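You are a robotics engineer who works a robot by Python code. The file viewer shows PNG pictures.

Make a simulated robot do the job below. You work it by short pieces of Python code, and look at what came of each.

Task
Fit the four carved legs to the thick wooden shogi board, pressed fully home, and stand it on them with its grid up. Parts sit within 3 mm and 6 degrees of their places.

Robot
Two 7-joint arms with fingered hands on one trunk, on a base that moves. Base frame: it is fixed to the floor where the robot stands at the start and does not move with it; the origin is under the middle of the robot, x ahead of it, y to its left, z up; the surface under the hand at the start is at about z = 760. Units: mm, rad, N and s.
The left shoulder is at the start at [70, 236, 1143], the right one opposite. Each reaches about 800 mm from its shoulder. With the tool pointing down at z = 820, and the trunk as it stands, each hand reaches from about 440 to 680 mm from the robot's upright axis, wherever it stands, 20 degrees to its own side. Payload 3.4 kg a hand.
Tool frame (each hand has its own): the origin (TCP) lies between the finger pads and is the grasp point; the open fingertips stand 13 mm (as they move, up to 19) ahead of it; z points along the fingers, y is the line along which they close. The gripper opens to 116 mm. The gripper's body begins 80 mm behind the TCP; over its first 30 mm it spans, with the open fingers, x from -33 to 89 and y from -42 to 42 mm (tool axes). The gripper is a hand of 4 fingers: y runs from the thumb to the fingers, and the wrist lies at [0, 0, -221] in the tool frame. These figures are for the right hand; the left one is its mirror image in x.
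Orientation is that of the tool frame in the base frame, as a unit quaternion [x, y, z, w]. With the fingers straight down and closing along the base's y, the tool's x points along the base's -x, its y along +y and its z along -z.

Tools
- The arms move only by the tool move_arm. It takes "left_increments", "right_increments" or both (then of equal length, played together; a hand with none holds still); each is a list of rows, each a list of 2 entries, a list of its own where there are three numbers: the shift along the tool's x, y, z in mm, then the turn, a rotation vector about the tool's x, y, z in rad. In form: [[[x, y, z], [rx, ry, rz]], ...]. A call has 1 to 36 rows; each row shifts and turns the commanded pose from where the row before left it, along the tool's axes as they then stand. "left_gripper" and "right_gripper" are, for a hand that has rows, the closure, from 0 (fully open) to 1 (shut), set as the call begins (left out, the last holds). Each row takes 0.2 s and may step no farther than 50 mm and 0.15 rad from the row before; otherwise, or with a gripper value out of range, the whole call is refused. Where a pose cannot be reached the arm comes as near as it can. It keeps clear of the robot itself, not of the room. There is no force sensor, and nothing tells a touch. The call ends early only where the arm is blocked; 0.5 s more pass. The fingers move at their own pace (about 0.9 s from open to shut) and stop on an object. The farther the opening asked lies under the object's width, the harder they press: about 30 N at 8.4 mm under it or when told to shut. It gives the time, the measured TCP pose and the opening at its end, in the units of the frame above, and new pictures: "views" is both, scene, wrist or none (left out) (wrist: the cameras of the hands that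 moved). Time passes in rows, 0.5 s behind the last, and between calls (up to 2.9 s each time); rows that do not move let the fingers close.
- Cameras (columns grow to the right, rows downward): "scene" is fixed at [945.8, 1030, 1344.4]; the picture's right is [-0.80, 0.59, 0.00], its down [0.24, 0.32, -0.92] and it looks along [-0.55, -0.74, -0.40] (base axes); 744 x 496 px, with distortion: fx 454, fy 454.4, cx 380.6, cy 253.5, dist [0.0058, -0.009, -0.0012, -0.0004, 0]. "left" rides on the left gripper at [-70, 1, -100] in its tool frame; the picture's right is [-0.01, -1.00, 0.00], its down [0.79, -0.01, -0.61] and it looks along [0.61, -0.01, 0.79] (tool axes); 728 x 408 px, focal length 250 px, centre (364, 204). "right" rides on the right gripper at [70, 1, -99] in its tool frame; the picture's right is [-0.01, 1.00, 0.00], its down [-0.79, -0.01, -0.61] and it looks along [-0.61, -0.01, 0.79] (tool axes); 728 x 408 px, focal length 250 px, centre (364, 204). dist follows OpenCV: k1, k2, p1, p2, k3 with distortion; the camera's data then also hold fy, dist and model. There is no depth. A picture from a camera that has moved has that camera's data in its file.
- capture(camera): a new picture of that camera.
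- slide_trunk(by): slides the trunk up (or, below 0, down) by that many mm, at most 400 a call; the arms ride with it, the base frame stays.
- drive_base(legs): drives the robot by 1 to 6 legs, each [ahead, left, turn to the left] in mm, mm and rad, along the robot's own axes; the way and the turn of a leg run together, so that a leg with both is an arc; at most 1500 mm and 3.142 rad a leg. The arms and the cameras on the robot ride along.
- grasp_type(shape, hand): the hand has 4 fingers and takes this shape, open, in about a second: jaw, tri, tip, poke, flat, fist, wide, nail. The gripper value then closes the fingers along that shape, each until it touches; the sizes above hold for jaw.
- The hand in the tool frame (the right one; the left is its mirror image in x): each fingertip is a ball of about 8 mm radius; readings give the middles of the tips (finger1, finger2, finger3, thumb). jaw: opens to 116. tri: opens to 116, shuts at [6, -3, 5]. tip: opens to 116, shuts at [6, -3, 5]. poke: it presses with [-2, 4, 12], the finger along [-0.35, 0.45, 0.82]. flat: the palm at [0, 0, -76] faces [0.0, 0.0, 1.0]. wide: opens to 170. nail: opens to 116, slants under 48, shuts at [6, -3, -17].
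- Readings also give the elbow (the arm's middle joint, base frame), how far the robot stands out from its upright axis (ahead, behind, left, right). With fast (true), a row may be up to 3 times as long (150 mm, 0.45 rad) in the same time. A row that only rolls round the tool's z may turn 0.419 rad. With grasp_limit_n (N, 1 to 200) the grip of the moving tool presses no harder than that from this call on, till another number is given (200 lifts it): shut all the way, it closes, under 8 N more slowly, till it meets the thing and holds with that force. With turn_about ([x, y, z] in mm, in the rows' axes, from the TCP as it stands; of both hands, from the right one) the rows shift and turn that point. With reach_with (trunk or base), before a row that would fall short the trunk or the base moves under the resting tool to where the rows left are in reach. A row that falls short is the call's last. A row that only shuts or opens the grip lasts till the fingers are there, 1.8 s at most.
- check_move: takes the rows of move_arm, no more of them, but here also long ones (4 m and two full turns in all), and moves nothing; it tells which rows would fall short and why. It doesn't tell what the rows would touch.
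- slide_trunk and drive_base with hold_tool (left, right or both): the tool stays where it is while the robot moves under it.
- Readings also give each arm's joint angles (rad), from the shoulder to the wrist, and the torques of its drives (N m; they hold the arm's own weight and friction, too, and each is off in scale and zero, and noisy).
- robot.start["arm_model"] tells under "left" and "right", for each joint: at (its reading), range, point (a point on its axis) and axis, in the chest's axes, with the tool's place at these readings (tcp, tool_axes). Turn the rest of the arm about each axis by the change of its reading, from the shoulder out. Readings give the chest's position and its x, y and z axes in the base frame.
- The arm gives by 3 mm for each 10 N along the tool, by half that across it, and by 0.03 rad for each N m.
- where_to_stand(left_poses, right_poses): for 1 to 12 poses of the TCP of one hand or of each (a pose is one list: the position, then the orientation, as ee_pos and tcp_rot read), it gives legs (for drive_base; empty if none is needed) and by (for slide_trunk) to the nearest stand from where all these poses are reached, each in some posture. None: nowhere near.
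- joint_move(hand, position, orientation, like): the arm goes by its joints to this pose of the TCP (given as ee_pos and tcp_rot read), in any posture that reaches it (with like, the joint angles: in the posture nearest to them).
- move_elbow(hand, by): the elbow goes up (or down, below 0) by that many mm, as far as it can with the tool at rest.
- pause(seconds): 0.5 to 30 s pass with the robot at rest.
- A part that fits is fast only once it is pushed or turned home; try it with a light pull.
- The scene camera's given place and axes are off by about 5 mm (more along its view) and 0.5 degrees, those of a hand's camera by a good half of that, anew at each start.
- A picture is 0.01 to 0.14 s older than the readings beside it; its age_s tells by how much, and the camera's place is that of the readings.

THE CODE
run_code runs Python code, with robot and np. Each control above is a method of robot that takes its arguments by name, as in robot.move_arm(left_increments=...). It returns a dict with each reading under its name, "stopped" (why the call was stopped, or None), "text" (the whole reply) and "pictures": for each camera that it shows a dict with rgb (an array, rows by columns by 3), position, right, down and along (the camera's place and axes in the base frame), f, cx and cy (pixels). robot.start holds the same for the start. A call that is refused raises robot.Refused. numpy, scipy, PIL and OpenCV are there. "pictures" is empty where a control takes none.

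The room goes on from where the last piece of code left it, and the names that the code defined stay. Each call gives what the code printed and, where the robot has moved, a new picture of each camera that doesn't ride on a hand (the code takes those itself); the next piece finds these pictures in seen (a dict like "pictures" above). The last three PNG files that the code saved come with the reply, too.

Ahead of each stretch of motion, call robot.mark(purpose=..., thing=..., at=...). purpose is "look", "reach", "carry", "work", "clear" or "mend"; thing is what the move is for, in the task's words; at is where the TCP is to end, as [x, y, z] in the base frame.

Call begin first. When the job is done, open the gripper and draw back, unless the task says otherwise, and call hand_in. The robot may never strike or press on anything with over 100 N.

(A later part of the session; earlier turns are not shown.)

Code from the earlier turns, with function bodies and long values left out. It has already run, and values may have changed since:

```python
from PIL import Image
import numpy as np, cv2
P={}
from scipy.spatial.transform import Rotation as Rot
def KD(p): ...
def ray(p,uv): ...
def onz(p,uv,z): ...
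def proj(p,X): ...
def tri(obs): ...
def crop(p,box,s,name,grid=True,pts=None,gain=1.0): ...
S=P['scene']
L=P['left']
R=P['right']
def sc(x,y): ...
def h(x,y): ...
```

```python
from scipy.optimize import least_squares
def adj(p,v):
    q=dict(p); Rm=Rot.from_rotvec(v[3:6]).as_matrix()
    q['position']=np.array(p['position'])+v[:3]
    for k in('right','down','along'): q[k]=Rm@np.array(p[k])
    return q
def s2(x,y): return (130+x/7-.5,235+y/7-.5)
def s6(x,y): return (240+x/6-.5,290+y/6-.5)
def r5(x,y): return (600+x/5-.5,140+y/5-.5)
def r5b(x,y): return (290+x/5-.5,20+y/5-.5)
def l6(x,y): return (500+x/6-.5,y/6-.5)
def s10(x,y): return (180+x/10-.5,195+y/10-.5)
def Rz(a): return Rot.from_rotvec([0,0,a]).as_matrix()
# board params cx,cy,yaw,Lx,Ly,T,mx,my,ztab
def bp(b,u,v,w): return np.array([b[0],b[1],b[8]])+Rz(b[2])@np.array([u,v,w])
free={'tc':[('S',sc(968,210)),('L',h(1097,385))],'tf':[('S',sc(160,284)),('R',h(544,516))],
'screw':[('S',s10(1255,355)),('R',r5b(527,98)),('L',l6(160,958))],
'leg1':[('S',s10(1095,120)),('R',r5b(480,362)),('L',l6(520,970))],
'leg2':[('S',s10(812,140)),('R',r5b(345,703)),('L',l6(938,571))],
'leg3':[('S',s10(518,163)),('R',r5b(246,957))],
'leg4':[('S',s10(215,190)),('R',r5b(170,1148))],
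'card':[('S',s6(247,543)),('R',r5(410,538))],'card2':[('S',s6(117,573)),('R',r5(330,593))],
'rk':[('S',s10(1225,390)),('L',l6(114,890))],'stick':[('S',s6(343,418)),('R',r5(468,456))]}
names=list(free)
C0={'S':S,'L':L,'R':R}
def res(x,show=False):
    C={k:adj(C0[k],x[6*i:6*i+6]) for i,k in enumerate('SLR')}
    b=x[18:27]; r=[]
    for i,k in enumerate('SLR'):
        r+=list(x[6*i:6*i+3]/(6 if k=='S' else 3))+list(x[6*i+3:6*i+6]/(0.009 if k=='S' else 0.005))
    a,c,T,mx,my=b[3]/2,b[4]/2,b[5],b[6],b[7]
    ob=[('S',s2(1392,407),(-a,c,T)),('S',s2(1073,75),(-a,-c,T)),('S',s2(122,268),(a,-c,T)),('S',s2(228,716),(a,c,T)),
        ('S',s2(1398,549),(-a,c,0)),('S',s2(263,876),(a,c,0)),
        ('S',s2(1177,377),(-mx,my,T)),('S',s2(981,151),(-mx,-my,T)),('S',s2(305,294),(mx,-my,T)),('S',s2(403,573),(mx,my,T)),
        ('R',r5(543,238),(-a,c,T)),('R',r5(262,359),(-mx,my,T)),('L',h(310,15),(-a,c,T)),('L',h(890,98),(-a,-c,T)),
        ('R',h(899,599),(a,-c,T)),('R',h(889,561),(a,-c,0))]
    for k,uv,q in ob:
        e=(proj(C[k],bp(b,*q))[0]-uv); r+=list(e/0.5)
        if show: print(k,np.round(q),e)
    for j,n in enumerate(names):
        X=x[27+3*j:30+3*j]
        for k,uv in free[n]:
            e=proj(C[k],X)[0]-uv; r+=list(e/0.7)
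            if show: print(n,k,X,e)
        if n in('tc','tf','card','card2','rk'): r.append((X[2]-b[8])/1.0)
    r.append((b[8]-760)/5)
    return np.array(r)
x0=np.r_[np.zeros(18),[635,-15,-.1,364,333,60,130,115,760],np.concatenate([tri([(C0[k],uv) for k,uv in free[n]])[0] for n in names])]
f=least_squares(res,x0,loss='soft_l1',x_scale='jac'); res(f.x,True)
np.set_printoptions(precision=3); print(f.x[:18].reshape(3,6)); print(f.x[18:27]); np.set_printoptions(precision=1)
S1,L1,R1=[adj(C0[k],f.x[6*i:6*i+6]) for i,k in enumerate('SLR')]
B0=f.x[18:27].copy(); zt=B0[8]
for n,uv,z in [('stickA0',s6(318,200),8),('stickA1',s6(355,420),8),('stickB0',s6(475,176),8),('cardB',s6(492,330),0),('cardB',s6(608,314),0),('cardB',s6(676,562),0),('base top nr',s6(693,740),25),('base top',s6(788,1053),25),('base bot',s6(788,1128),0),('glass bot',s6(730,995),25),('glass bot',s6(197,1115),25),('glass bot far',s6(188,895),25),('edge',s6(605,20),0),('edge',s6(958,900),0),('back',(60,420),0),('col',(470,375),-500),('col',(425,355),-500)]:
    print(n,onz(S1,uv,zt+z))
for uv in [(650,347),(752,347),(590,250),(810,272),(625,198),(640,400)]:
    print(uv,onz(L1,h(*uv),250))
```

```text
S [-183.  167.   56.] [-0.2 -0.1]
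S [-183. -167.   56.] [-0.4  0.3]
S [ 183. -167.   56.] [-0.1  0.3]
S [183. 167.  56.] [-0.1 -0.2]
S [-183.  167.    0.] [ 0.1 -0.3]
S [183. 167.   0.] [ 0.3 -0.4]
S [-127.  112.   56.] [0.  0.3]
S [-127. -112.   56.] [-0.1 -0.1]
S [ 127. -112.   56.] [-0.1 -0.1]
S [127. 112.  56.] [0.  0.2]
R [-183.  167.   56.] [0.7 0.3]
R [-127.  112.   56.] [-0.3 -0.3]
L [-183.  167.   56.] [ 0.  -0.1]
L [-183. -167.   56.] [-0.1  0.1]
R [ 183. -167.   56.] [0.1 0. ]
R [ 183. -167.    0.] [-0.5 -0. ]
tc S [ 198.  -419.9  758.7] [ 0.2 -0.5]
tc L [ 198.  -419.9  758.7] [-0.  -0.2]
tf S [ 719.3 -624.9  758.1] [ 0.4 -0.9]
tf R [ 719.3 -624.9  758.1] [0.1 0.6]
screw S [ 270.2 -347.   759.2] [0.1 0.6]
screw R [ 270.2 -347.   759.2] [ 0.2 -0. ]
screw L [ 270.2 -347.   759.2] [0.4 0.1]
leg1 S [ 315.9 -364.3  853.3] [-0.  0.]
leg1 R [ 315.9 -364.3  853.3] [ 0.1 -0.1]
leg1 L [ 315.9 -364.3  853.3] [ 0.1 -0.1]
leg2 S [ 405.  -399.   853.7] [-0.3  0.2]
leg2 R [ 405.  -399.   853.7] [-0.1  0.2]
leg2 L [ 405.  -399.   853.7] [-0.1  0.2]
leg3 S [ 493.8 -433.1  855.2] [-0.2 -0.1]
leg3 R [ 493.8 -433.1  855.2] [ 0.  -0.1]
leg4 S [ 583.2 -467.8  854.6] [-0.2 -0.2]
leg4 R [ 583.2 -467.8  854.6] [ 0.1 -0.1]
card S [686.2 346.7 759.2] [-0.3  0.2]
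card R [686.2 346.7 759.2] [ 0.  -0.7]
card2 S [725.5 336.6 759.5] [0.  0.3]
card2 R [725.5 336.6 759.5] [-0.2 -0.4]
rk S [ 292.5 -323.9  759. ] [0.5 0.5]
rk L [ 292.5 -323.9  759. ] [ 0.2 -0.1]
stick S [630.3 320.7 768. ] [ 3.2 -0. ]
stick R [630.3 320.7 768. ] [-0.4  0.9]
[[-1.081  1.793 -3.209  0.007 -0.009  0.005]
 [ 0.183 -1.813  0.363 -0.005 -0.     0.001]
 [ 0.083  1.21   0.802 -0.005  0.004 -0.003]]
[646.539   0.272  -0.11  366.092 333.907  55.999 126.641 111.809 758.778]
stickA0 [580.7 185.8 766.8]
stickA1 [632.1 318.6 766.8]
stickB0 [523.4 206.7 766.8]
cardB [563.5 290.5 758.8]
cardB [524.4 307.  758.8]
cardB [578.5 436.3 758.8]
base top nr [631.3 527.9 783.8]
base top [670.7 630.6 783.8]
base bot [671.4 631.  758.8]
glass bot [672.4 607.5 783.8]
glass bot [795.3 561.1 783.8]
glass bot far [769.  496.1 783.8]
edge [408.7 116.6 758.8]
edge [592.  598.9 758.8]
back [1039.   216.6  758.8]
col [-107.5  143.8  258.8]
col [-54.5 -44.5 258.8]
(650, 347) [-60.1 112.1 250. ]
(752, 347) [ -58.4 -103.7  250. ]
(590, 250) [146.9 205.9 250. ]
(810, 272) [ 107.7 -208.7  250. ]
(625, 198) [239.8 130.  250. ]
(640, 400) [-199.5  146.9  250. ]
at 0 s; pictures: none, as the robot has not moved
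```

```python
crop(S,(250,20,510,210),5.5,'s.png',gain=1.5)
AM=robot.start['arm_model']
def fk(hand,q,full=False):
    m=AM[hand]; Rm=np.eye(3); t=np.zeros(3); pts=[];axs=[]
    for i in range(7):
        p=np.array(m['point'][i]); a=np.array(m['axis'][i]); a=a/np.linalg.norm(a)
        pts.append(Rm@p+t); axs.append(Rm@a)
        Ri=Rot.from_rotvec(a*(q[i]-m['at'][i])).as_matrix()
        t=t+Rm@(p-Ri@p); Rm=Rm@Ri
    T=Rm@np.array(m['tcp'])+t; A=Rm@np.array(m['tool_axes']).T
    return (T,A,np.array(pts),np.array(axs)) if full else (T,A)
def ik(hand,T,A,q0,w=0.02,it=200):
    q=np.array(q0,float); rg=np.array(AM[hand]['range']); 
    for k in range(it):
        t,a,pts,axs=fk(hand,q,True)
        e=np.r_[(T-t)/300,Rot.from_matrix(A@a.T).as_rotvec()]
        if np.abs(e).max()<3e-4: break
        J=np.vstack([np.cross(axs,t-pts).T/300,axs.T])
        W=np.clip(np.minimum(q-rg[:,0],rg[:,1]-q)/0.4,0.03,1)
        dq=W*(J.T@np.linalg.solve((J*W)@J.T+w**2*np.eye(6),e))
        dq*=min(1,0.2/np.abs(dq).max())
        q=np.clip(q+dq,rg[:,0],rg[:,1])
    return q,np.abs(e).max()
def down(yaw): return Rz(yaw)@np.diag([-1.,1,-1])
def tochest(base,zc,T,A):
    Rb=Rz(base[2]); return Rb.T@(np.array(T)-[base[0],base[1],zc]),Rb.T@A
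def follow(hand,base,zc,poses,q,n=8,pr=True):
    T0,A0=fk(hand,q); out=[]
    for nm,T,A in poses:
        T1,A1=tochest(base,zc,T,A); rv=Rot.from_matrix(A1@A0.T).as_rotvec(); worst=0
        for s in np.linspace(0,1,n+1)[1:]:
            q,e=ik(hand,T0+(T1-T0)*s,Rot.from_rotvec(rv*s).as_matrix()@A0,q); worst=max(worst,e)
        T0,A0=T1,A1; rg=np.array(AM[hand]['range'])
        el=Rz(base[2])@fk(hand,q,True)[2][3]+[base[0],base[1],zc]
        if pr: print(f'{nm:8s}',np.array2string(q,precision=2),'err %.3f marg %.2f'%(worst,np.minimum(q-rg[:,0],rg[:,1]-q).min()),'elbow',el)
    return q
legs0=np.array([[315.9,-364.3],[405,-399],[493.8,-433.1],[583.2,-467.8]])
mort0={k:bp(B0,sx*B0[6],sy*B0[7],B0[5]) for k,(sx,sy) in dict(FR=(1,-1),FL=(1,1),NR=(-1,-1),NL=(-1,1)).items()}
print(mort0)
def flipA(hand,phi,tilt,yaw=-0.11):
    s=1 if hand=='right' else -1
    z=np.array([0,s,0.]); x=np.array([0,0,s*1.]); A=np.stack([x,np.cross(z,x),z],1)
    A=A@Rot.from_rotvec([0,s*tilt,0]).as_matrix()
    return Rz(yaw)@Rot.from_rotvec([0,phi,0]).as_matrix()@A
print(flipA('right',0,.2),flipA('left',0,.2))
for base,zc in [((230,80,0.0),1143),((230,80,0.0),1200)]:
    print(base,zc)
    ps=[]
    for i,k in [(3,'FL'),(2,'FR'),(1,'NL'),(0,'NR')]:
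        ps+=[('up',[*legs0[i],930],down(-.37)),('leg%d'%i,[*legs0[i],822],down(-.37)),('up',[*mort0[k][:2],950],down(-.11)),(k,[*mort0[k][:2],852],down(-.11))]
    q=follow('right',base,zc,ps,AM['right']['at'])
    for hand,qq in(('right',q),('left',AM['left']['at'])):
      s=-1 if hand=='right' else 1
      q1=follow(hand,base,zc,[('pre',bp(B0,0,s*200,150),flipA(hand,0,.3)),('side',bp(B0,0,s*180,30),flipA(hand,0,.2))],qq,n=15)
      for d in (1,-1):
        follow(hand,base,zc,[('f%.1f'%(d*ph),bp(B0,0,s*180,z),flipA(hand,d*ph,.2*np.cos(ph))) for ph,z in[(0.8,190),(1.57,205),(2.4,200),(3.14,98)]],q1)
```

```text
{'FR': array([ 760.2, -124.7,  814.8]), 'FL': array([784.6,  97.6, 814.8]), 'NR': array([508.4, -97. , 814.8]), 'NL': array([532.9, 125.3, 814.8])}
[[-0.   1.   0.1]
 [-0.2 -0.1  1. ]
 [ 1.   0.   0.2]] [[-0.   1.  -0.1]
 [-0.2 -0.1 -1. ]
 [-1.   0.   0.2]]
(230, 80, 0.0) 1143
up       [ 0.09  2.09 -0.55  1.7  -1.06  1.13  1.78] err 0.000 marg 0.47 elbow [ 310.4 -398.9 1268.8]
leg3     [-0.13  1.87 -0.48  1.64 -1.25  0.97  1.86] err 0.000 marg 0.69 elbow [ 331.7 -419.4 1208.8]
up       [-1.15  2.57  1.22  1.27 -1.18  1.35  2.7 ] err 0.629 marg 0.00 elbow [ 524.5 -280.6 1234.5]
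FL       [-1.15  2.57  1.06  1.32 -1.2   1.12  2.73] err 0.654 marg 0.00 elbow [ 525.2 -282.3 1230.2]
up       [-0.82  0.98  1.14  2.09 -1.82  1.95  1.91] err 0.365 marg 0.06 elbow [ 210.1 -396.2 1046.2]
leg2     [-0.75  0.84  0.83  2.03 -2.06  1.73  1.82] err 0.000 marg 0.28 elbow [ 197.3 -371.7 1008.2]
up       [ 1.12  0.56 -0.82  1.49 -2.03  2.    2.36] err 0.000 marg 0.01 elbow [ 525.4 -281.9 1056.8]
FR       [ 0.84  0.48 -0.68  1.46 -2.3   1.9   2.25] err 0.000 marg 0.11 elbow [ 500.8 -263.7  993.8]
up       [-0.99  0.64  1.37  2.39 -1.78  2.01  1.83] err 0.000 marg 0.00 elbow [ 132.  -341.3 1028.5]
leg1     [-0.76  0.37  1.    2.32 -2.26  1.93  1.58] err 0.000 marg 0.08 elbow [ 140.5 -276.6  953.9]
up       [ 0.99 -0.   -1.07  2.   -2.04  2.01  3.  ] err 0.405 marg 0.00 elbow [ 533.6 -128.7 1004.6]
NL       [ 0.64  0.03 -1.1   1.95 -2.45  2.01  3.  ] err 0.321 marg 0.00 elbow [ 472.6 -137.9  932.1]
up       [-1.14  0.22  1.57  2.51 -1.71  1.98  1.6 ] err 0.525 marg 0.00 elbow [  61.3 -242.7 1034.3]
leg0     [-1.13  0.08  1.13  2.51 -2.15  1.71  1.46] err 0.082 marg 0.00 elbow [  59.1 -202.4 1015.6]
up       [-0.6   2.18  0.75  2.51 -1.24  1.2   3.  ] err 0.355 marg 0.00 elbow [ 411.9 -367.6 1274.4]
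NR       [-0.71  2.57  0.42  2.51 -1.52  0.69  3.  ] err 0.171 marg 0.00 elbow [ 470.1 -293.3 1306.7]
pre      [-1.15  2.35 -0.    1.39  0.98  1.96  1.85] err 0.374 marg 0.00 elbow [ 484.7 -349.1 1196.1]
side     [-1.15  2.46 -0.    1.3   1.04  1.93  1.63] err 0.796 marg 0.00 elbow [ 504.  -325.7 1204.8]
f0.8     [-1.13  2.53 -0.31  1.68  1.14  1.82  2.59] err 0.000 marg 0.02 elbow [ 506.5 -319.2 1213.4]
f1.6     [-1.07  2.57 -0.46  1.7   1.17  1.88  3.  ] err 0.346 marg 0.00 elbow [ 504.9 -313.9 1228.7]
f2.4     [-1.15  2.57 -0.58  1.67  1.25  2.01  3.  ] err 1.082 marg 0.00 elbow [ 509.  -316.5 1212.1]
f3.1     [-1.15  2.57 -0.41  1.49  1.33  2.01  3.  ] err 2.021 marg 0.00 elbow [ 512.1 -312.9 1211. ]
f-0.8    [-1.15  2.29 -0.    1.5   0.77  1.71  1.23] err 0.010 marg 0.00 elbow [ 473.4 -360.6 1191.1]
f-1.6    [-0.89  2.12 -0.07  1.67  0.64  1.47  0.57] err 0.000 marg 0.27 elbow [ 425.3 -388.3 1211.6]
f-2.4    [-0.99  1.88  0.13  1.69  0.55  1.38 -0.21] err 0.000 marg 0.16 elbow [ 385.7 -413.8 1168. ]
f-3.1    [-1.15  2.41 -0.    1.38  1.    1.87 -1.38] err 0.505 marg 0.00 elbow [ 495.2 -337.  1200.8]
pre      [ 0.31 -0.05  0.38  1.24 -1.43  2.01 -3.  ] err 0.061 marg 0.00 elbow [405.9 313.4 890.1]
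side     [ 0.39  0.05  0.24  0.74 -1.57  1.94 -3.  ] err 0.514 marg 0.00 elbow [428.7 338.5 902. ]
f0.8     [ 0.22 -0.09  0.33  1.64 -1.55  1.89 -2.05] err 0.000 marg 0.12 elbow [383.4 301.2 882.1]
f1.6     [ 0.3  -0.01  0.25  1.62 -1.53  1.93 -1.21] err 0.000 marg 0.08 elbow [404.9 322.6 889.7]
f2.4     [ 0.34  0.03  0.2   1.45 -1.4   1.95 -0.46] err 0.000 marg 0.05 elbow [416.4 332.1 895.3]
f3.1     [ 0.29  0.03  0.23  1.13 -1.46  1.92 -0.1 ] err 0.000 marg 0.08 elbow [401.9 331.2 888.8]
f-0.8    [ 0.36 -0.06  0.31  1.44 -1.51  2.01 -3.  ] err 0.660 marg 0.00 elbow [420.7 308.9 897.1]
f-1.6    [ 0.31 -0.06  0.3   1.65 -1.57  1.97 -3.  ] err 1.315 marg 0.00 elbow [406.9 309.5 890.6]
f-2.4    [ 0.23 -0.15  0.38  1.7  -1.57  1.93 -3.  ] err 2.170 marg 0.00 elbow [386.6 287.5 884.4]
f-3.1    [ 0.31 -0.06  0.36  1.13 -1.59  2.   -0.09] err 2.954 marg 0.00 elbow [407.2 311.8 890.7]
(230, 80, 0.0) 1200
up       [-0.    1.99 -0.54  1.69 -1.15  1.03  1.82] err 0.000 marg 0.58 elbow [ 322.1 -410.4 1298. ]
leg3     [-0.26  1.64 -0.31  1.55 -1.48  1.01  1.9 ] err 0.000 marg 0.89 elbow [ 326.6 -427.9 1203.1]
up       [ 1.19 -0.15 -0.86  0.86 -2.38  1.82  2.43] err 0.000 marg 0.19 elbow [ 552.6  -92.9 1117.8]
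FL       [ 1.07 -0.19 -0.92  0.69 -2.44  1.59  2.37] err 0.000 marg 0.22 elbow [ 538.6  -81.7 1089.6]
up       [-0.76  0.88  0.96  2.07 -1.97  1.85  1.85] err 0.000 marg 0.15 elbow [ 202.7 -381.  1077.1]
leg2     [-0.72  0.8   0.68  1.94 -2.15  1.59  1.79] err 0.000 marg 0.42 elbow [ 197.2 -363.3 1052.8]
up       [ 0.93  0.49 -0.69  1.49 -2.22  1.97  2.28] err 0.000 marg 0.04 elbow [ 511.1 -268.1 1069.6]
FR       [ 0.74  0.43 -0.66  1.39 -2.4   1.79  2.18] err 0.000 marg 0.22 elbow [ 487.4 -252.8 1027.5]
up       [-0.96  0.54  1.17  2.37 -1.98  1.9   1.75] err 0.000 marg 0.11 elbow [ 123.8 -318.8 1065.1]
leg1     [-0.92  0.44  0.85  2.22 -2.27  1.64  1.65] err 0.000 marg 0.24 elbow [ 120.4 -289.8 1039.8]
up       [ 0.76  0.01 -1.08  1.99 -2.31  2.01  3.  ] err 0.204 marg 0.00 elbow [ 496.1 -130.7 1011.6]
NL       [ 0.53  0.07 -1.13  1.88 -2.58  2.    3.  ] err 0.170 marg 0.00 elbow [ 446.6 -148.   969.5]
up       [-1.15  0.13  1.32  2.51 -1.95  1.83  1.52] err 0.470 marg 0.00 elbow [  56.8 -217.7 1084. ]
leg0     [-1.15  0.09  0.93  2.4  -2.28  1.53  1.45] err 0.049 marg 0.01 elbow [  59.  -202.9 1073.1]
up       [-1.15  2.06  1.03  2.51 -1.6   1.32  3.  ] err 0.288 marg 0.00 elbow [ 439.8 -384.9 1248.3]
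NR       [-1.15  2.27  0.71  2.44 -1.92  1.03  3.  ] err 0.257 marg 0.00 elbow [ 480.9 -351.  1259. ]
pre      [-1.15  2.4   0.01  1.31  1.01  2.01  1.73] err 0.623 marg 0.00 elbow [ 493.9 -338.5 1257.3]
side     [-1.15  2.5  -0.    1.25  1.06  1.96  1.52] err 1.028 marg 0.00 elbow [ 508.9 -318.8 1263.9]
f0.8     [-1.15  2.27 -0.    1.54  0.93  1.63  2.65] err 0.199 marg 0.00 elbow [ 469.4 -364.3 1246.3]
f1.6     [-1.15  2.57 -0.34  1.56  1.17  1.85  3.  ] err 0.432 marg 0.00 elbow [ 513.3 -311.3 1267.7]
f2.4     [-1.15  2.57 -0.45  1.51  1.25  2.01  3.  ] err 1.274 marg 0.00 elbow [ 511.4 -313.7 1268.2]
f3.1     [-1.15  2.57 -0.31  1.4   1.33  2.01  3.  ] err 2.139 marg 0.00 elbow [ 513.8 -310.7 1267.6]
f-0.8    [-1.15  2.39 -0.    1.39  0.87  1.78  1.1 ] err 0.284 marg 0.00 elbow [ 491.4 -341.5 1256.1]
f-1.6    [-1.15  2.25 -0.    1.53  0.78  1.56  0.4 ] err 0.256 marg 0.00 elbow [ 466.4 -367.  1245. ]
f-2.4    [-1.15  2.25 -0.    1.55  0.91  1.63 -0.53] err 0.159 marg 0.00 elbow [ 466.3 -367.1 1244.9]
f-3.1    [-1.15  2.46 -0.    1.32  1.03  1.92 -1.49] err 0.750 marg 0.00 elbow [ 502.8 -327.2 1261.2]
pre      [ 0.35 -0.    0.36  0.97 -1.49  2.01 -3.  ] err 0.288 marg 0.00 elbow [417.1 327.3 952.4]
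side     [ 0.51  0.11  0.15  0.36 -1.57  1.89 -3.  ] err 0.779 marg 0.00 elbow [456.5 350.9 977.8]
f0.8     [ 0.18 -0.01  0.26  1.47 -1.5   1.83 -2.24] err 0.000 marg 0.18 elbow [373.4 323.2 935.6]
f1.6     [ 0.25  0.07  0.18  1.48 -1.5   1.87 -1.4 ] err 0.000 marg 0.14 elbow [392.1 340.9 942.7]
f2.4     [ 0.32  0.1   0.12  1.28 -1.38  1.92 -0.67] err 0.000 marg 0.09 elbow [411.1 349.3 951.4]
f3.1     [ 0.38  0.11  0.1   0.77 -1.42  1.89 -0.37] err 0.000 marg 0.11 elbow [426.4 350.4 959.1]
f-0.8    [ 0.34 -0.02  0.27  1.27 -1.55  2.01 -3.  ] err 0.849 marg 0.00 elbow [415.  320.9 951.2]
f-1.6    [ 0.25 -0.    0.25  1.52 -1.57  1.93 -3.  ] err 1.502 marg 0.00 elbow [392.8 323.7 941.9]
f-2.4    [ 0.19 -0.1   0.35  1.55 -1.57  1.9  -3.  ] err 2.356 marg 0.00 elbow [375.2 300.5 936.6]
f-3.1    [ 0.4   0.03  0.28  0.77 -1.6   1.97 -0.36] err 3.022 marg 0.04 elbow [429.5 334.3 959.1]
at 0 s; pictures: s.png
```

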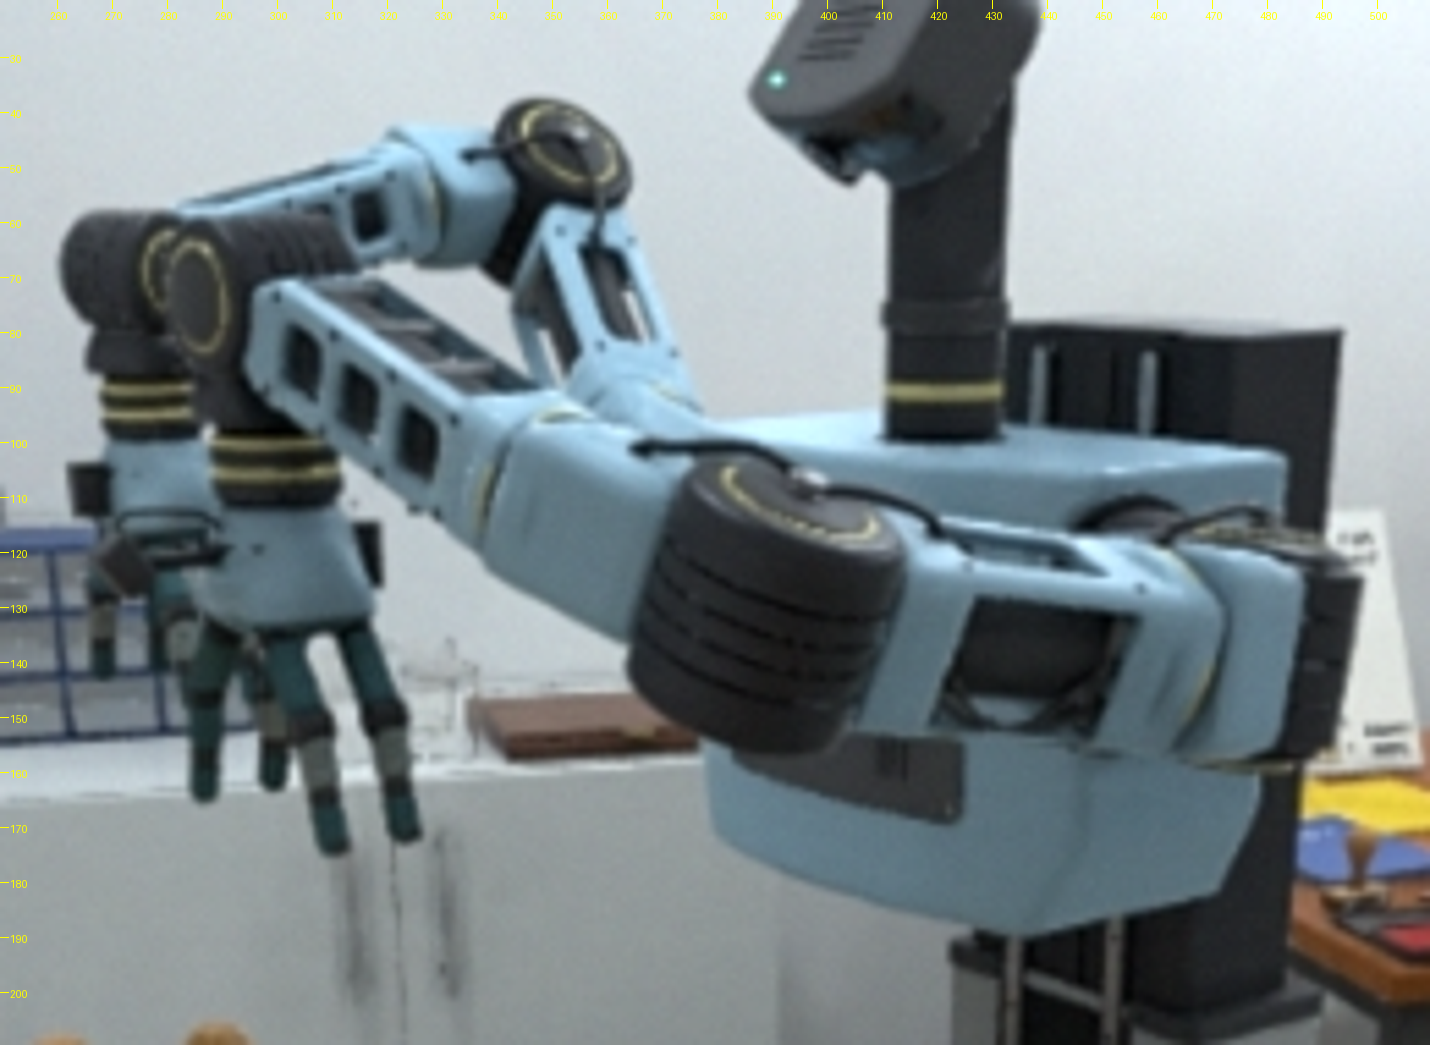

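```python
def unit(v): return np.array(v,float)/np.linalg.norm(v)
def rv(a,t):
    K=np.array([[0,-a[2],a[1]],[a[2],0,-a[0]],[-a[1],a[0],0]]); return np.eye(3)+np.sin(t)*K+(1-np.cos(t))*K@K
def cr(a,b): return np.array([a[1]*b[2]-a[2]*b[1],a[2]*b[0]-a[0]*b[2],a[0]*b[1]-a[1]*b[0]])
def sp1(a,p,q):
    p=p-a*(a@p); q=q-a*(a@q); return np.arctan2(a@cr(p,q),p@q)
def three(a1,a2,a3,Rm):
    p=a3;q=Rm@a3;c=a1@a2
    al=(c*(a2@p)-a1@q)/(c*c-1); be=(c*(a1@q)-a2@p)/(c*c-1); x=cr(a1,a2)
    g=(1-al*al-be*be-2*al*be*c)/(x@x)
    if g<0: return []
    out=[]
    for s in(1,-1):
        z=al*a1+be*a2+s*np.sqrt(g)*x
        t2=sp1(a2,p,z);t1=sp1(a1,z,q); R3=(rv(a1,t1)@rv(a2,t2)).T@Rm
        v=unit(cr(a3,a2)); out.append((t1,t2,sp1(a3,v,R3@v)))
    return out
wrap=lambda a:(a+np.pi)%(2*np.pi)-np.pi
GEO={}
for hd in('left','right'):
    m=AM[hd]; ax=[unit(a) for a in m['axis']]; Sx,E,W=[np.array(m['point'][i]) for i in(1,3,5)]
    A0=np.array(m['tool_axes']).T; q4=np.linspace(.4,2.52,200)
    d=[np.linalg.norm(E+rv(ax[3],t-m['at'][3])@(W-E)-Sx) for t in q4]
    GEO[hd]=dict(ax=ax,S=Sx,E=E,W=W,A0=A0,wt=A0.T@(W-np.array(m['tcp'])),q4=q4,d=np.array(d),at=np.array(m['at']),rg=np.array(m['range']))
    print(hd,d[0],d[-1],GEO[hd]['wt'])
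def iks(hd,T,A,psi):
    g=GEO[hd];ax=g['ax'];W=T+A@g['wt'];v=W-g['S'];d=np.linalg.norm(v)
    if d>g['d'][0] or d<g['d'][-1]: return None
    q4=np.interp(-d,-g['d'],g['q4']);R4=rv(ax[3],q4-g['at'][3])
    u0=unit(g['E']+R4@(g['W']-g['E'])-g['S']); e0=g['E']-g['S']; e0=unit(e0-u0*(u0@e0))
    u=v/d; dn=np.array([0,0,-1.]); dn=unit(dn-u*(u@dn)); e=rv(u,psi*(1 if hd=='left' else -1)*1)@dn
    Rs=np.stack([u,e,cr(u,e)],1)@np.stack([u0,e0,cr(u0,e0)],1).T
    best=None
    for a in three(*ax[:3],Rs):
        for b in three(*ax[4:],(Rs@R4).T@A@g['A0'].T):
            q=wrap(g['at']+np.r_[a,q4-g['at'][3],b]); mg=np.minimum(q-g['rg'][:,0],g['rg'][:,1]-q).min()
            if best is None or mg>best[0]: best=(mg,q,g['S']+Rs@(g['E']-g['S']))
    return best
def scan(hd,base,zc,nm,T,A,pr=True):
    T1,A1=tochest(base,zc,T,A); r=[(ps,iks(hd,T1,A1,ps)) for ps in np.radians(np.arange(-30,200,5))]
    r=[(p,b) for p,b in r if b is not None and b[0]>0.03]
    if not r:
        if pr: print(nm,'NONE')
        return -1
    p,b=max(r,key=lambda t:t[1][0])
    if pr: print(f'{nm:8s} psi {np.degrees(r[0][0]):.0f}..{np.degrees(r[-1][0]):.0f} n={len(r)} best {np.degrees(p):.0f} marg {b[0]:.2f}',np.array2string(b[1],precision=2),Rz(base[2])@b[2]+[base[0],base[1],zc])
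    return b[0]
scan('right',(0,0,0),1143,'start',[312,-390,1068],down(0));scan('left',(0,0,0),1143,'start',[409,-45,1071],down(0))
for base,zc in [((230,80,0.0),1143),((230,80,0.0),1230),((190,90,0.1),1200),((220,120,-.1),1200)]:
    print(base,zc)
    for i,k in [(3,'FL'),(2,'FR'),(1,'NL'),(0,'NR')]:
        scan('right',base,zc,'leg%d'%i,[*legs0[i],830],down(-.37)); scan('right',base,zc,k,[*mort0[k][:2],860],down(-.11)); scan('right',base,zc,k+'up',[*mort0[k][:2],960],down(-.11))
for base,zc in [((230,80,0.0),1143),((200,50,-.11),1143),((200,50,-.11),1050)]:
    print(base,zc)
    for hand,s in(('right',-1),('left',1)):
        for ph,z in[(0,30),(0.8,190),(1.57,205),(2.4,200),(3.14,98),(-.8,190),(-1.57,205)]:
            scan(hand,base,zc,hand[0]+'%.1f'%ph,bp(B0,0,s*180,z),flipA(hand,ph,.2*np.cos(ph)))
```

```text
187.4]
FRup     psi 45..135 n=19 best 105 marg 0.65 [ 1.71  0.68 -1.92  1.48  1.71 -1.32 -0.71] [ 525.9 -306.4 1252.3]
leg1     psi -30..195 n=43 best 110 marg 0.34 [ 1.5   2.2  -2.19  2.17  1.19 -1.   -1.14] [ 154.1 -388.8 1224.2]
NL       psi 25..150 n=26 best 85 marg 0.56 [ 1.28  0.16 -1.81  1.85  1.22 -1.38  0.29] [ 559.2 -171.2 1147.2]
NLup     psi 55..165 n=23 best 95 marg 0.55 [ 1.58  0.17 -1.73  1.97  1.52 -1.42  0.34] [ 572.  -173.3 1228.4]
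leg0     psi -30..195 n=29 best 40 marg 0.16 [-0.71 -0.2   1.06  2.35  0.52 -1.78 -2.07] [ 131.6 -124.4 1013.5]
NR       psi 30..115 n=18 best 40 marg 0.12 [-0.04  0.71 -0.56  2.4   0.59 -1.88 -0.55] [ 313.4 -320.9 1012.3]
NRup NONE
(190, 90, 0.1) 1200
leg3     psi -30..195 n=46 best 115 marg 0.94 [ 0.64  1.63 -1.18  1.44  1.7  -1.05 -1.32] [ 323.2 -408.2 1199. ]
FL       psi -15..140 n=32 best 85 marg 0.39 [ 1.34 -0.01 -1.56  0.6   1.43 -1.39 -0.74] [ 542.4  -78.3 1139.3]
FLup     psi -10..145 n=32 best 95 marg 0.47 [ 1.57  0.07 -1.66  0.78  1.64 -1.51 -0.66] [ 553.4 -100.3 1198.7]
leg2     psi -30..195 n=37 best 125 marg 0.65 [ 0.81  1.91 -1.52  1.85  1.65 -0.86 -1.19] [ 261.3 -406.9 1246.8]
FR       psi -30..135 n=34 best 100 marg 0.74 [ 1.46  0.75 -1.78  1.3   1.57 -1.27 -0.8 ] [ 513.5 -279.9 1170.7]
FRup     psi 50..130 n=17 best 105 marg 0.63 [ 1.77  0.78 -1.94  1.39  1.76 -1.38 -0.79] [ 508.  -287.8 1233.7]
leg1     psi 35..195 n=33 best 125 marg 0.37 [ 1.06  2.19 -1.85  2.15  1.43 -0.83 -1.13] [ 182.9 -386.5 1259.8]
NL       psi 40..160 n=25 best 90 marg 0.61 [ 1.39  0.33 -1.78  1.9   1.32 -1.37  0.26] [ 548.4 -171.8 1148.1]
NLup     psi 60..180 n=25 best 95 marg 0.53 [ 1.62  0.35 -1.68  1.99  1.58 -1.47  0.27] [ 552.5 -177.4 1211.8]
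leg0     psi -30..195 n=24 best 45 marg 0.15 [-0.76 -0.09  1.13  2.36  0.66 -1.84 -1.92] [ 102.  -155.2  992.4]
NR       psi 45..140 n=20 best 50 marg 0.10 [-0.01  0.84 -0.4   2.42  0.8  -1.88 -0.49] [ 324.4 -329.1 1009.2]
NRup NONE
(220, 120, -0.1) 1200
leg3     psi -30..185 n=42 best 105 marg 0.84 [ 1.16  1.37 -1.56  1.3   1.6  -1.17 -1.38] [ 313.  -388.7 1168.4]
FL       psi 25..140 n=24 best 85 marg 0.13 [ 1.34 -0.27 -1.59  0.41  1.45 -1.38 -0.87] [ 521.7  -44.5 1141.6]
FLup     psi 20..150 n=27 best 90 marg 0.25 [ 1.54 -0.15 -1.59  0.66  1.56 -1.54 -0.75] [ 535.6  -77.9 1191.5]
leg2     psi -30..195 n=38 best 110 marg 0.77 [ 1.25  1.69 -1.75  1.74  1.52 -1.07 -1.24] [ 229.4 -392.8 1197.8]
FR       psi -30..140 n=35 best 100 marg 0.73 [ 1.46  0.53 -1.8   1.19  1.59 -1.28 -0.89] [ 499.9 -257.5 1168.2]
FRup     psi 45..140 n=20 best 105 marg 0.62 [ 1.73  0.56 -1.88  1.29  1.77 -1.39 -0.88] [ 494.8 -266.5 1230.3]
leg1     psi -30..195 n=35 best 105 marg 0.45 [ 1.54  2.05 -2.05  2.06  1.33 -1.12 -1.23] [ 136.3 -363.3 1190.9]
NL       psi 40..155 n=24 best 90 marg 0.60 [ 1.4   0.19 -1.81  1.9   1.32 -1.37  0.19] [ 528.8 -172.1 1148. ]
NLup     psi 60..175 n=24 best 95 marg 0.53 [ 1.62  0.22 -1.67  1.98  1.58 -1.47  0.2 ] [ 532.5 -178.  1211.8]
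leg0     psi -30..195 n=31 best 55 marg 0.22 [-0.87  0.24  0.94  2.29  0.8  -1.75 -1.75] [  69.5 -187.8 1018.4]
NR       psi 45..130 n=18 best 55 marg 0.15 [ 0.26  0.88 -0.69  2.37  0.87 -1.82 -0.52] [ 313.9 -324.5 1023.7]
NRup     psi 65..135 n=15 best 65 marg 0.04 [ 0.69  0.98 -0.76  2.47  1.3  -1.92 -0.31] [ 364.9 -347.7 1084. ]
(230, 80, 0.0) 1143
r0.0     psi 30..160 n=27 best 105 marg 0.27 [ 0.51  0.83 -1.23  0.77 -0.01  1.73  2.33] [ 405.3 -338.5  970. ]
r0.8     psi 5..180 n=33 best 60 marg 0.60 [-0.25  0.83  0.18  1.67 -0.62  1.41 -2.4 ] [ 280.  -359.9  961.7]
r1.6     psi 15..175 n=33 best 105 marg 0.71 [ 0.49  1.48 -0.99  1.67  0.    1.3  -2.07] [ 335.1 -424.5 1107.7]
r2.4     psi 20..125 n=22 best 100 marg 0.54 [ 0.51  1.33 -0.99  1.52 -0.03  1.47 -1.23] [ 354.5 -414.6 1075.1]
r3.1     psi 20..145 n=26 best 100 marg 0.45 [ 0.38  1.07 -1.    1.19 -0.04  1.56 -0.69] [ 368.7 -382.5 1007.4]
r-0.8    psi 20..125 n=22 best 105 marg 0.54 [ 0.74  1.34 -1.28  1.5   0.02  1.47  1.79] [ 363.8 -414.7 1084.2]
r-1.6    psi 15..175 n=33 best 105 marg 0.71 [ 0.49  1.48 -0.99  1.67  0.    1.3   1.07] [ 335.1 -424.5 1107.7]
l0.0     psi -5..145 n=31 best 95 marg 0.40 [ 0.76  0.49 -1.52  0.66  0.02  1.61  2.37] [474.4 420.1 958.8]
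l0.8     psi -15..130 n=29 best 45 marg 0.71 [ 0.21  0.63 -0.32  1.64 -0.83  1.28 -2.29] [372.3 472.  927.9]
l1.6     psi -5..125 n=27 best 85 marg 0.89 [ 0.89  1.03 -1.24  1.62 -0.23  1.11 -1.84] [ 431.7  537.6 1046.3]
l2.4     psi 0..130 n=27 best 95 marg 0.72 [ 1.11  0.93 -1.58  1.45  0.01  1.29 -1.21] [ 464.4  520.2 1060.2]
l3.1     psi -5..140 n=30 best 90 marg 0.61 [ 0.78  0.74 -1.41  1.13 -0.03  1.4  -0.65] [456.3 480.8 988.5]
l-0.8    psi 0..130 n=27 best 95 marg 0.72 [ 1.09  0.92 -1.58  1.43 -0.01  1.29  1.87] [ 465.1  518.  1056.4]
l-1.6    psi -5..125 n=27 best 85 marg 0.89 [ 0.89  1.03 -1.24  1.62 -0.23  1.11  1.3 ] [ 431.8  537.5 1046.3]
(200, 50, -0.11) 1143
r0.0     psi 15..155 n=29 best 100 marg 0.22 [ 0.73  0.52 -1.45  0.44  0.04  1.79  2.38] [ 399.6 -319.2  959. ]
r0.8     psi -5..125 n=26 best 50 marg 0.65 [ 0.13  0.73 -0.15  1.56 -0.74  1.36 -2.34] [ 277.1 -374.2  942.1]
r1.6     psi 0..160 n=28 best 100 marg 0.78 [ 1.13  1.2  -1.57  1.54  0.    1.22 -2.01] [ 329.  -445.5 1089.9]
r2.4     psi 5..130 n=26 best 95 marg 0.60 [ 0.97  1.07 -1.4   1.37 -0.03  1.41 -1.18] [ 348.2 -429.5 1059.5]
r3.1     psi 5..145 n=29 best 95 marg 0.48 [ 0.72  0.84 -1.32  1.03 -0.01  1.52 -0.65] [ 359.7 -390.3  996.3]
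r-0.8    psi 10..130 n=25 best 100 marg 0.59 [ 1.07  1.06 -1.56  1.35  0.03  1.42  1.84] [ 355.8 -428.8 1067.8]
r-1.6    psi 0..160 n=28 best 100 marg 0.78 [ 1.13  1.2  -1.57  1.54  0.    1.22  1.13] [ 329.  -445.6 1090. ]
l0.0     psi 10..155 n=30 best 95 marg 0.25 [ 0.71  0.53 -1.36  0.49 -0.04  1.76  2.4 ] [472.1 374.1 956.9]
l0.8     psi -10..125 n=26 best 50 marg 0.66 [ 0.13  0.73 -0.16  1.57 -0.74  1.35 -2.33] [368.1 450.1 941.2]
l1.6     psi 0..160 n=28 best 100 marg 0.80 [ 1.15  1.19 -1.59  1.55  0.01  1.21 -2.02] [ 435.3  508.3 1089.8]
l2.4     psi 5..130 n=26 best 95 marg 0.61 [ 0.98  1.07 -1.41  1.38 -0.02  1.4  -1.18] [ 450.3  488.6 1059.3]
l3.1     psi 5..145 n=29 best 95 marg 0.50 [ 0.73  0.85 -1.33  1.04 -0.    1.51 -0.65] [452.5 448.4 996.1]
l-0.8    psi 5..130 n=26 best 100 marg 0.60 [ 1.08  1.06 -1.57  1.36  0.04  1.4   1.84] [ 457.6  486.2 1067.7]
l-1.6    psi 0..160 n=28 best 100 marg 0.80 [ 1.15  1.19 -1.59  1.55  0.01  1.21  1.13] [ 435.3  508.3 1089.8]
(200, 50, -0.11) 1050
r0.0     psi 5..140 n=28 best 105 marg 0.53 [ 0.91  0.93 -1.59  1.15  0.17  1.48  2.43] [ 365.4 -407.2  935.3]
r0.8     psi -10..160 n=35 best 55 marg 0.76 [ 0.19  0.89 -0.13  1.75 -0.61  1.23 -2.16] [ 279.3 -406.3  884.5]
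r1.6     psi -5..155 n=33 best 90 marg 0.82 [ 1.08  1.29 -1.26  1.69 -0.09  1.18 -1.73] [ 306.7 -454.7 1011.3]
r2.4     psi 0..155 n=32 best 90 marg 0.67 [ 1.08  1.19 -1.3   1.56 -0.02  1.34 -0.97] [ 330.  -445.3  997.6]
r3.1     psi 0..130 n=27 best 90 marg 0.65 [ 0.72  1.06 -1.16  1.4  -0.02  1.36 -0.47] [ 328.3 -427.1  940.7]
r-0.8    psi 0..155 n=31 best 90 marg 0.67 [ 1.06  1.18 -1.29  1.55 -0.03  1.34  2.1 ] [ 330.8 -444.4  994.2]
r-1.6    psi -5..155 n=33 best 90 marg 0.82 [ 1.08  1.29 -1.26  1.69 -0.09  1.18  1.42] [ 306.7 -454.7 1011.3]
l0.0     psi 0..140 n=29 best 105 marg 0.54 [ 0.91  0.93 -1.6   1.16  0.17  1.46  2.43] [462.1 463.2 935.3]
l0.8     psi -10..160 n=35 best 55 marg 0.75 [ 0.19  0.89 -0.14  1.76 -0.62  1.22 -2.16] [377.9 480.9 883.6]
l1.6     psi -5..155 n=33 best 80 marg 0.81 [ 0.72  1.22 -0.81  1.7  -0.26  1.19 -1.59] [409.8 517.2 977.4]
l2.4     psi 0..155 n=32 best 90 marg 0.68 [ 1.09  1.19 -1.32  1.57 -0.01  1.32 -0.97] [436.2 507.9 997.3]
l3.1     psi -5..130 n=28 best 90 marg 0.66 [ 0.73  1.06 -1.17  1.41 -0.02  1.35 -0.48] [430.4 490.6 940.4]
l-0.8    psi 0..155 n=31 best 90 marg 0.68 [ 1.07  1.18 -1.31  1.56 -0.03  1.33  2.1 ] [436.7 506.8 993.8]
l-1.6    psi -5..155 n=33 best 80 marg 0.81 [ 0.72  1.22 -0.81  1.7  -0.26  1.19  1.55] [409.8 517.2 977.4]
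at 0 s; pictures: none, as the robot has not moved
```

```python
def iks(hd,T,A,psi):
    g=GEO[hd];ax=g['ax'];W=T+A@g['wt'];v=W-g['S'];d=np.linalg.norm(v)
    if d>g['d'][0] or d<g['d'][-1]: return None
    q4=np.interp(-d,-g['d'],g['q4']);R4=rv(ax[3],q4-g['at'][3])
    u0=unit(g['E']+R4@(g['W']-g['E'])-g['S']); e0=g['E']-g['S']; e0=unit(e0-u0*(u0@e0))
    u=v/d; dn=np.array([0,0,-1.]); dn=unit(dn-u*(u@dn)); e=rv(u,psi*(1 if hd=='left' else -1)*1)@dn
    Rs=np.stack([u,e,cr(u,e)],1)@np.stack([u0,e0,cr(u0,e0)],1).T
    best=None
    for a in three(*ax[:3],Rs):
        for b in three(*ax[4:],(Rs@R4).T@A@g['A0'].T):
            q=wrap(g['at']+np.r_[a,q4-g['at'][3],b])
            if q[5]<0: continue
            mg=np.minimum(q-g['rg'][:,0],g['rg'][:,1]-q).min()
            if best is None or mg>best[0]: best=(mg,q,g['S']+Rs@(g['E']-g['S']))
    return best
def marg(hd,base,zc,T,A):
    T1,A1=tochest(base,zc,T,A); r=[iks(hd,T1,A1,ps) for ps in np.radians([60,80,100,120,140])]
    return max([b[0] for b in r if b is not None]+[-1])
def key(base,zc):
    m=[]
    for z in(822,920):
        m+=[marg('right',base,zc,[*legs0[i],z],down(-.37)) for i in(0,3)]
    for z in (852,940):
        m+=[marg('right',base,zc,[*mort0[k][:2],z],down(y)) for k,y in(('FL',-.11),('FR',-.11),('NR',1.46),('NL',1.46))]
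    m+=[marg('left',base,zc,bp(B0,0,205,60),flipA('left',0,.05))]
    return np.array(m)
out=[]
for bx in(150,180,210,240):
  for by in(50,100,150,200):
    for hd in(-.35,-.2,-.1,0,.1):
      for zc in(1080,1143,1200):
        m=key((bx,by,hd),zc); out.append((m.min(),bx,by,hd,zc,m))
out.sort(key=lambda t:-t[0])
for o in out[:14]: print(o[1:5],np.array2string(o[5],precision=2))
```

```text
(210, 200, -0.2, 1143) [0.43 0.66 0.31 0.51 0.17 0.63 0.23 0.48 0.22 0.48 0.19 0.45 0.68]
(210, 200, -0.1, 1200) [0.46 0.66 0.2  0.61 0.42 0.73 0.22 0.46 0.49 0.59 0.11 0.37 0.7 ]
(210, 200, -0.1, 1143) [0.29 0.67 0.13 0.52 0.48 0.64 0.14 0.39 0.48 0.5  0.1  0.36 0.65]
(180, 200, 0, 1080) [0.1  0.57 0.1  0.47 0.51 0.54 0.13 0.37 0.47 0.38 0.18 0.41 0.5 ]
(210, 200, -0.1, 1080) [0.16 0.57 0.17 0.42 0.5  0.54 0.1  0.36 0.43 0.39 0.15 0.4  0.58]
(240, 200, -0.2, 1200) [0.5  0.74 0.26 0.61 0.35 0.74 0.19 0.44 0.41 0.6  0.09 0.35 0.78]
(240, 200, -0.2, 1143) [0.34 0.68 0.21 0.52 0.4  0.65 0.11 0.37 0.41 0.5  0.08 0.34 0.73]
(210, 150, -0.1, 1080) [0.08 0.55 0.1  0.54 0.32 0.54 0.08 0.48 0.28 0.4  0.13 0.52 0.53]
(240, 200, -0.2, 1080) [0.23 0.58 0.19 0.41 0.41 0.54 0.08 0.34 0.37 0.4  0.12 0.38 0.65]
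(180, 200, 0, 1143) [0.25 0.67 0.07 0.51 0.55 0.64 0.16 0.4  0.49 0.49 0.13 0.37 0.56]
(240, 150, -0.2, 1200) [0.33 0.79 0.19 0.63 0.14 0.74 0.17 0.54 0.23 0.6  0.07 0.47 0.72]
(240, 150, -0.2, 1143) [0.23 0.7  0.12 0.44 0.22 0.65 0.09 0.49 0.24 0.5  0.06 0.47 0.66]
(240, 150, -0.2, 1080) [0.15 0.6  0.17 0.5  0.24 0.55 0.05 0.46 0.21 0.45 0.1  0.5  0.58]
(210, 150, -0.1, 1143) [0.24 0.7  0.05 0.54 0.29 0.65 0.11 0.51 0.32 0.5  0.08 0.48 0.61]
at 0 s; pictures: none, as the robot has not moved
```

```python
from scipy.interpolate import PchipInterpolator
ST={'last':robot.start}
def meas(hd,r=None):
    r=r or ST['last']; return np.array(r[hd+'_ee_pos'],float),Rot.from_quat(r[hd+'_tcp_rot']).as_matrix()
CMD={hd:(meas(hd)[0],down(0)) for hd in('left','right')}
def rows(p0,poses):
    T0,A0=p0; out=[]
    for T,A in poses:
        out.append([[float(v) for v in A0.T@(T-T0)],[float(v) for v in Rot.from_matrix(A0.T@A).as_rotvec()]]); T0,A0=T,A
    return out
def ease(n,r=0.25):
    t=(np.arange(n)+.5)/n; v=np.minimum(1,np.minimum(t,1-t)/r+.12); return np.cumsum(v)/v.sum()
def path(p0,wps,n=None,step=35,astep=0.11,smooth=25):
    # polyline with rounded corners, eased in and out
    P_=[p0]+[(np.array(T,float),A) for T,A in wps]; dense=[];ss=[0]
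    for (Ta,Aa),(Tb,Ab) in zip(P_[:-1],P_[1:]):
        w=Rot.from_matrix(Aa.T@Ab).as_rotvec(); Ln=max(np.linalg.norm(Tb-Ta),np.linalg.norm(w)*step/astep,.5); m=max(2,int(Ln))
        for s in np.arange(m)/m: dense.append(np.r_[Ta+(Tb-Ta)*s,Rot.from_matrix(Aa@Rot.from_rotvec(w*s).as_matrix()).as_quat()])
    dense.append(np.r_[P_[-1][0],Rot.from_matrix(P_[-1][1]).as_quat()]); D=np.array(dense)
    for i in range(1,len(D)):
        if D[i,3:]@D[i-1,3:]<0: D[i,3:]*=-1
    N=len(D); E=np.array([D[i-min(smooth,i,N-1-i):i+min(smooth,i,N-1-i)+1].mean(0) for i in range(N)])
    Ltot=sum(max(np.linalg.norm(b[0]-a[0]),Rot.from_matrix(a[1].T@b[1]).magnitude()*step/astep) for a,b in zip(P_[:-1],P_[1:]))
    n=n or max(1,int(np.ceil(Ltot/step*1.25)))
    out=[]
    for s in ease(n):
        e=np.array([np.interp(s*(N-1),np.arange(N),E[:,j]) for j in range(7)]); out.append((e[:3],Rot.from_quat(e[3:]).as_matrix()))
    return out
def show(r):
    ST['last']=r
    print('t',r.get('t'),'stopped',r['stopped'],'base',r['robot x, y, heading'],'chest',r['chest position'])
    for hd in('left','right'):
        T,A=meas(hd,r); c=CMD[hd]
        print(hd,T,'err',T-c[0],'rot err mrad',1000*Rot.from_matrix(A@c[1].T).as_rotvec(),'w',r[hd+'_width'],'\n   q',r[hd+'_joint angles'],'elb',r[hd+'_elbow'],'\n   tq',r[hd+'_joint torques'],'\n   tips',r[hd+'_fingertips'])
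LOG=[]
def go(left=None,right=None,check=False,views='wrist',quiet=False,**kw):
    a={}
    if left is not None: a['left_increments']=rows(CMD['left'],left)
    if right is not None: a['right_increments']=rows(CMD['right'],right)
    if check:
        r=robot.check_move(**a); print(r['text']); return r
    r=robot.move_arm(views=views,**a,**kw)
    if left is not None: CMD['left']=left[-1]
    if right is not None: CMD['right']=right[-1]
    LOG.append(r); ST['last']=r
    if not quiet: show(r)
    if r['stopped']: print('STOPPED',r['text'])
    return r
def chest(r=None):
    r=r or ST['last']; return np.array(r['chest position']),np.array(r['chest axes']).T
def jpath(hd,q0,q1,p0,p1,n):
    c,Cx=chest(); F=lambda q:(lambda T,A:(c+Cx@T,Cx@A))(*fk(hd,q))
    a,b=F(q0),F(q1); out=[]
    wa=Rot.from_matrix(p0[1]@a[1].T).as_rotvec(); wb=Rot.from_matrix(p1[1]@b[1].T).as_rotvec()
    for s in ease(n):
        T,A=F(np.array(q0)*(1-s)+np.array(q1)*s)
        out.append((p0[0]*(1-s)+p1[0]*s,Rot.from_rotvec(wa*(1-s)+wb*s).as_matrix()@A))
    return out
WL=(np.array([470.,105,865]),flipA('left',0,.08,yaw=-.06))
scan('left',(0,0,0),1143,'watch',*WL)
scan('right',(0,0,0),1143,'leg0',[*legs0[0],822],down(-.37));scan('right',(0,0,0),1143,'NR',[*mort0['NR'][:2],852],down(-.11))
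q1=iks('left',*tochest((0,0,0),1143,*WL),np.radians(75))[1]; print(q1)
pl=jpath('left',AM['left']['at'],q1,CMD['left'],WL,26)
rw=np.array(rows(CMD['left'],pl)); print(np.linalg.norm(rw[:,0],axis=1).max(),np.linalg.norm(rw[:,1],axis=1).max())
for T,A in pl[::3]: print(T,np.round(A[:,2],2)*10,np.round(A[:,0],2)*10)
pr=path(CMD['right'],[([*legs0[0],915],down(-.37))],n=26)
go(pl,pr,check=True);
```

```text
watch    psi 40..140 n=21 best 110 marg 0.61 [ 1.13  0.75 -1.88  1.14  0.26  1.32  2.4 ] [ 261.7  404.  1041.3]
leg0     psi 50..160 n=23 best 65 marg 0.25 [-0.44  1.    0.3   2.27 -2.09  1.75  2.38] [  32.3 -469.1 1004.8]
NR       psi 40..145 n=22 best 120 marg 0.36 [ 1.83  0.36 -2.15  1.47 -1.25  1.12  2.64] [ 327.1 -309.1 1196.1]
[ 0.7  0.7 -1.1  1.1 -0.3  1.3  2.7]
12.507099713170541 0.2179045406467471
[ 409.5  -43.9 1069.3] [ -0.2  -0.1 -10. ] [-10.   -0.3   0.2]
[ 413.9  -33.  1054.4] [-1.6 -0.9 -9.8] [-9.5 -2.7  1.8]
[ 422.   -13.1 1027.1] [-4.  -2.5 -8.8] [-6.3 -6.3  4.6]
[430.7   8.4 997.6] [-5.6 -4.4 -7. ] [-0.6 -8.3  5.6]
[439.4  29.9 968.1] [-6.2 -6.2 -4.8] [ 5.1 -7.8  3.6]
[448.2  51.3 938.6] [-5.7 -7.8 -2.5] [ 8.2 -5.6 -1.1]
[456.9  72.8 909.1] [-4.1 -9.1 -0.6] [ 7.3 -2.9 -6.2]
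[465.   92.7 881.8] [-2.1 -9.8  0.5] [ 3.2 -1.1 -9.4]
[469.4 103.6 866.9] [-0.8 -9.9  0.8] [  0.3  -0.8 -10. ]
every row is in reach
left fingertips at the last pose, as now bent (base frame): [[535.0, 99.0, 885.0], [535.0, 96.0, 847.0], [403.0, 104.0, 847.0], [403.0, 107.0, 885.0]]
right fingertips at the last pose, as now bent (base frame): [[322.0, -295.0, 911.0], [357.0, -309.0, 911.0], [309.0, -432.0, 912.0], [274.0, -418.0, 912.0]]
at 0 s; pictures: scene
```

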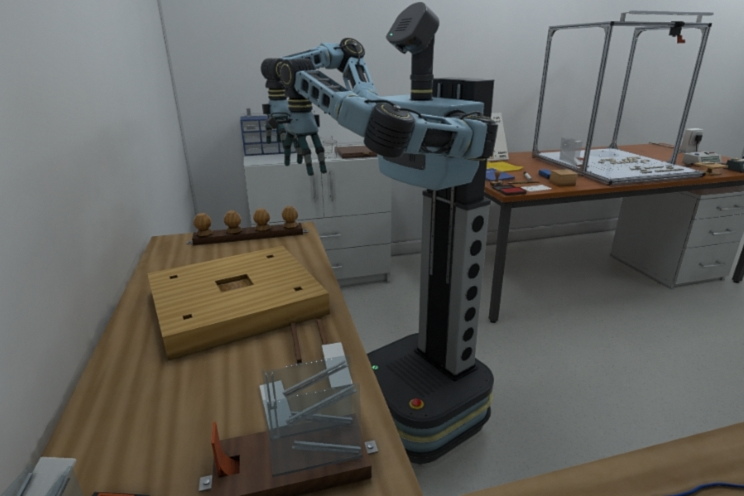

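```python
_ease=ease
def ease(n,r=0.12): return _ease(n,r)
pl=jpath('left',AM['left']['at'],q1,CMD['left'],WL,36)
ease=_ease
rw=np.array(rows(CMD['left'],pl)); print(np.linalg.norm(rw[:,1],axis=1).max())
pr=path(CMD['right'],[([*legs0[0],905],down(-.37))],n=36)
if np.linalg.norm(rw[:,1],axis=1).max()<0.15:
    robot.mark(purpose='reach',thing='first carved leg',at=[316,-364,905])
    r=go(pl,pr,right_gripper=0.25,views='both')
    V={}
    V['a']=r
    crop(r['pictures']['left'],(0,0,728,408),2,'l.png',grid=False)
    crop(r['pictures']['right'],(0,0,728,408),2,'r.png',grid=False)
```

```text
0.13995744644900698
t 8.8 stopped None base [-1.2, -0.8, -0.003] chest [2.4, -0.7, 1143.3]
left [469.8 106.3 866.9] err [-0.2  1.3  1.9] rot err mrad [-0.1 -2.3  2.1] w 115.6 
   q [0.958, 0.792, -1.588, 1.162, 0.045, 1.295, 2.499] elb [245.2, 410.2, 1022.0] 
   tq [10.73, 2.37, 5.16, 0.98, 0.76, 0.55, -0.04] 
   tips [[-17.9, 66.0, 5.3], [18.1, 66.4, 4.6], [18.8, -66.0, 4.4], [-18.8, -65.9, 5.2]]
right [ 315.5 -363.   906. ] err [-0.4  1.3  1. ] rot err mrad [ 1.2 -4.3  1.9] w 87.6 
   q [0.089, 2.229, -0.415, 2.361, -1.241, 0.925, 2.447] elb [81.6, -460.7, 1300.8] 
   tq [4.28, 6.79, 3.76, -1.67, 0.04, 0.06, -0.01] 
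   tips [[19.5, 52.1, 4.8], [-18.9, 51.9, 4.4], [-19.1, -51.1, 4.6], [19.1, -50.7, 5.2]]
at 9 s; pictures: scene, l.png, r.png
```

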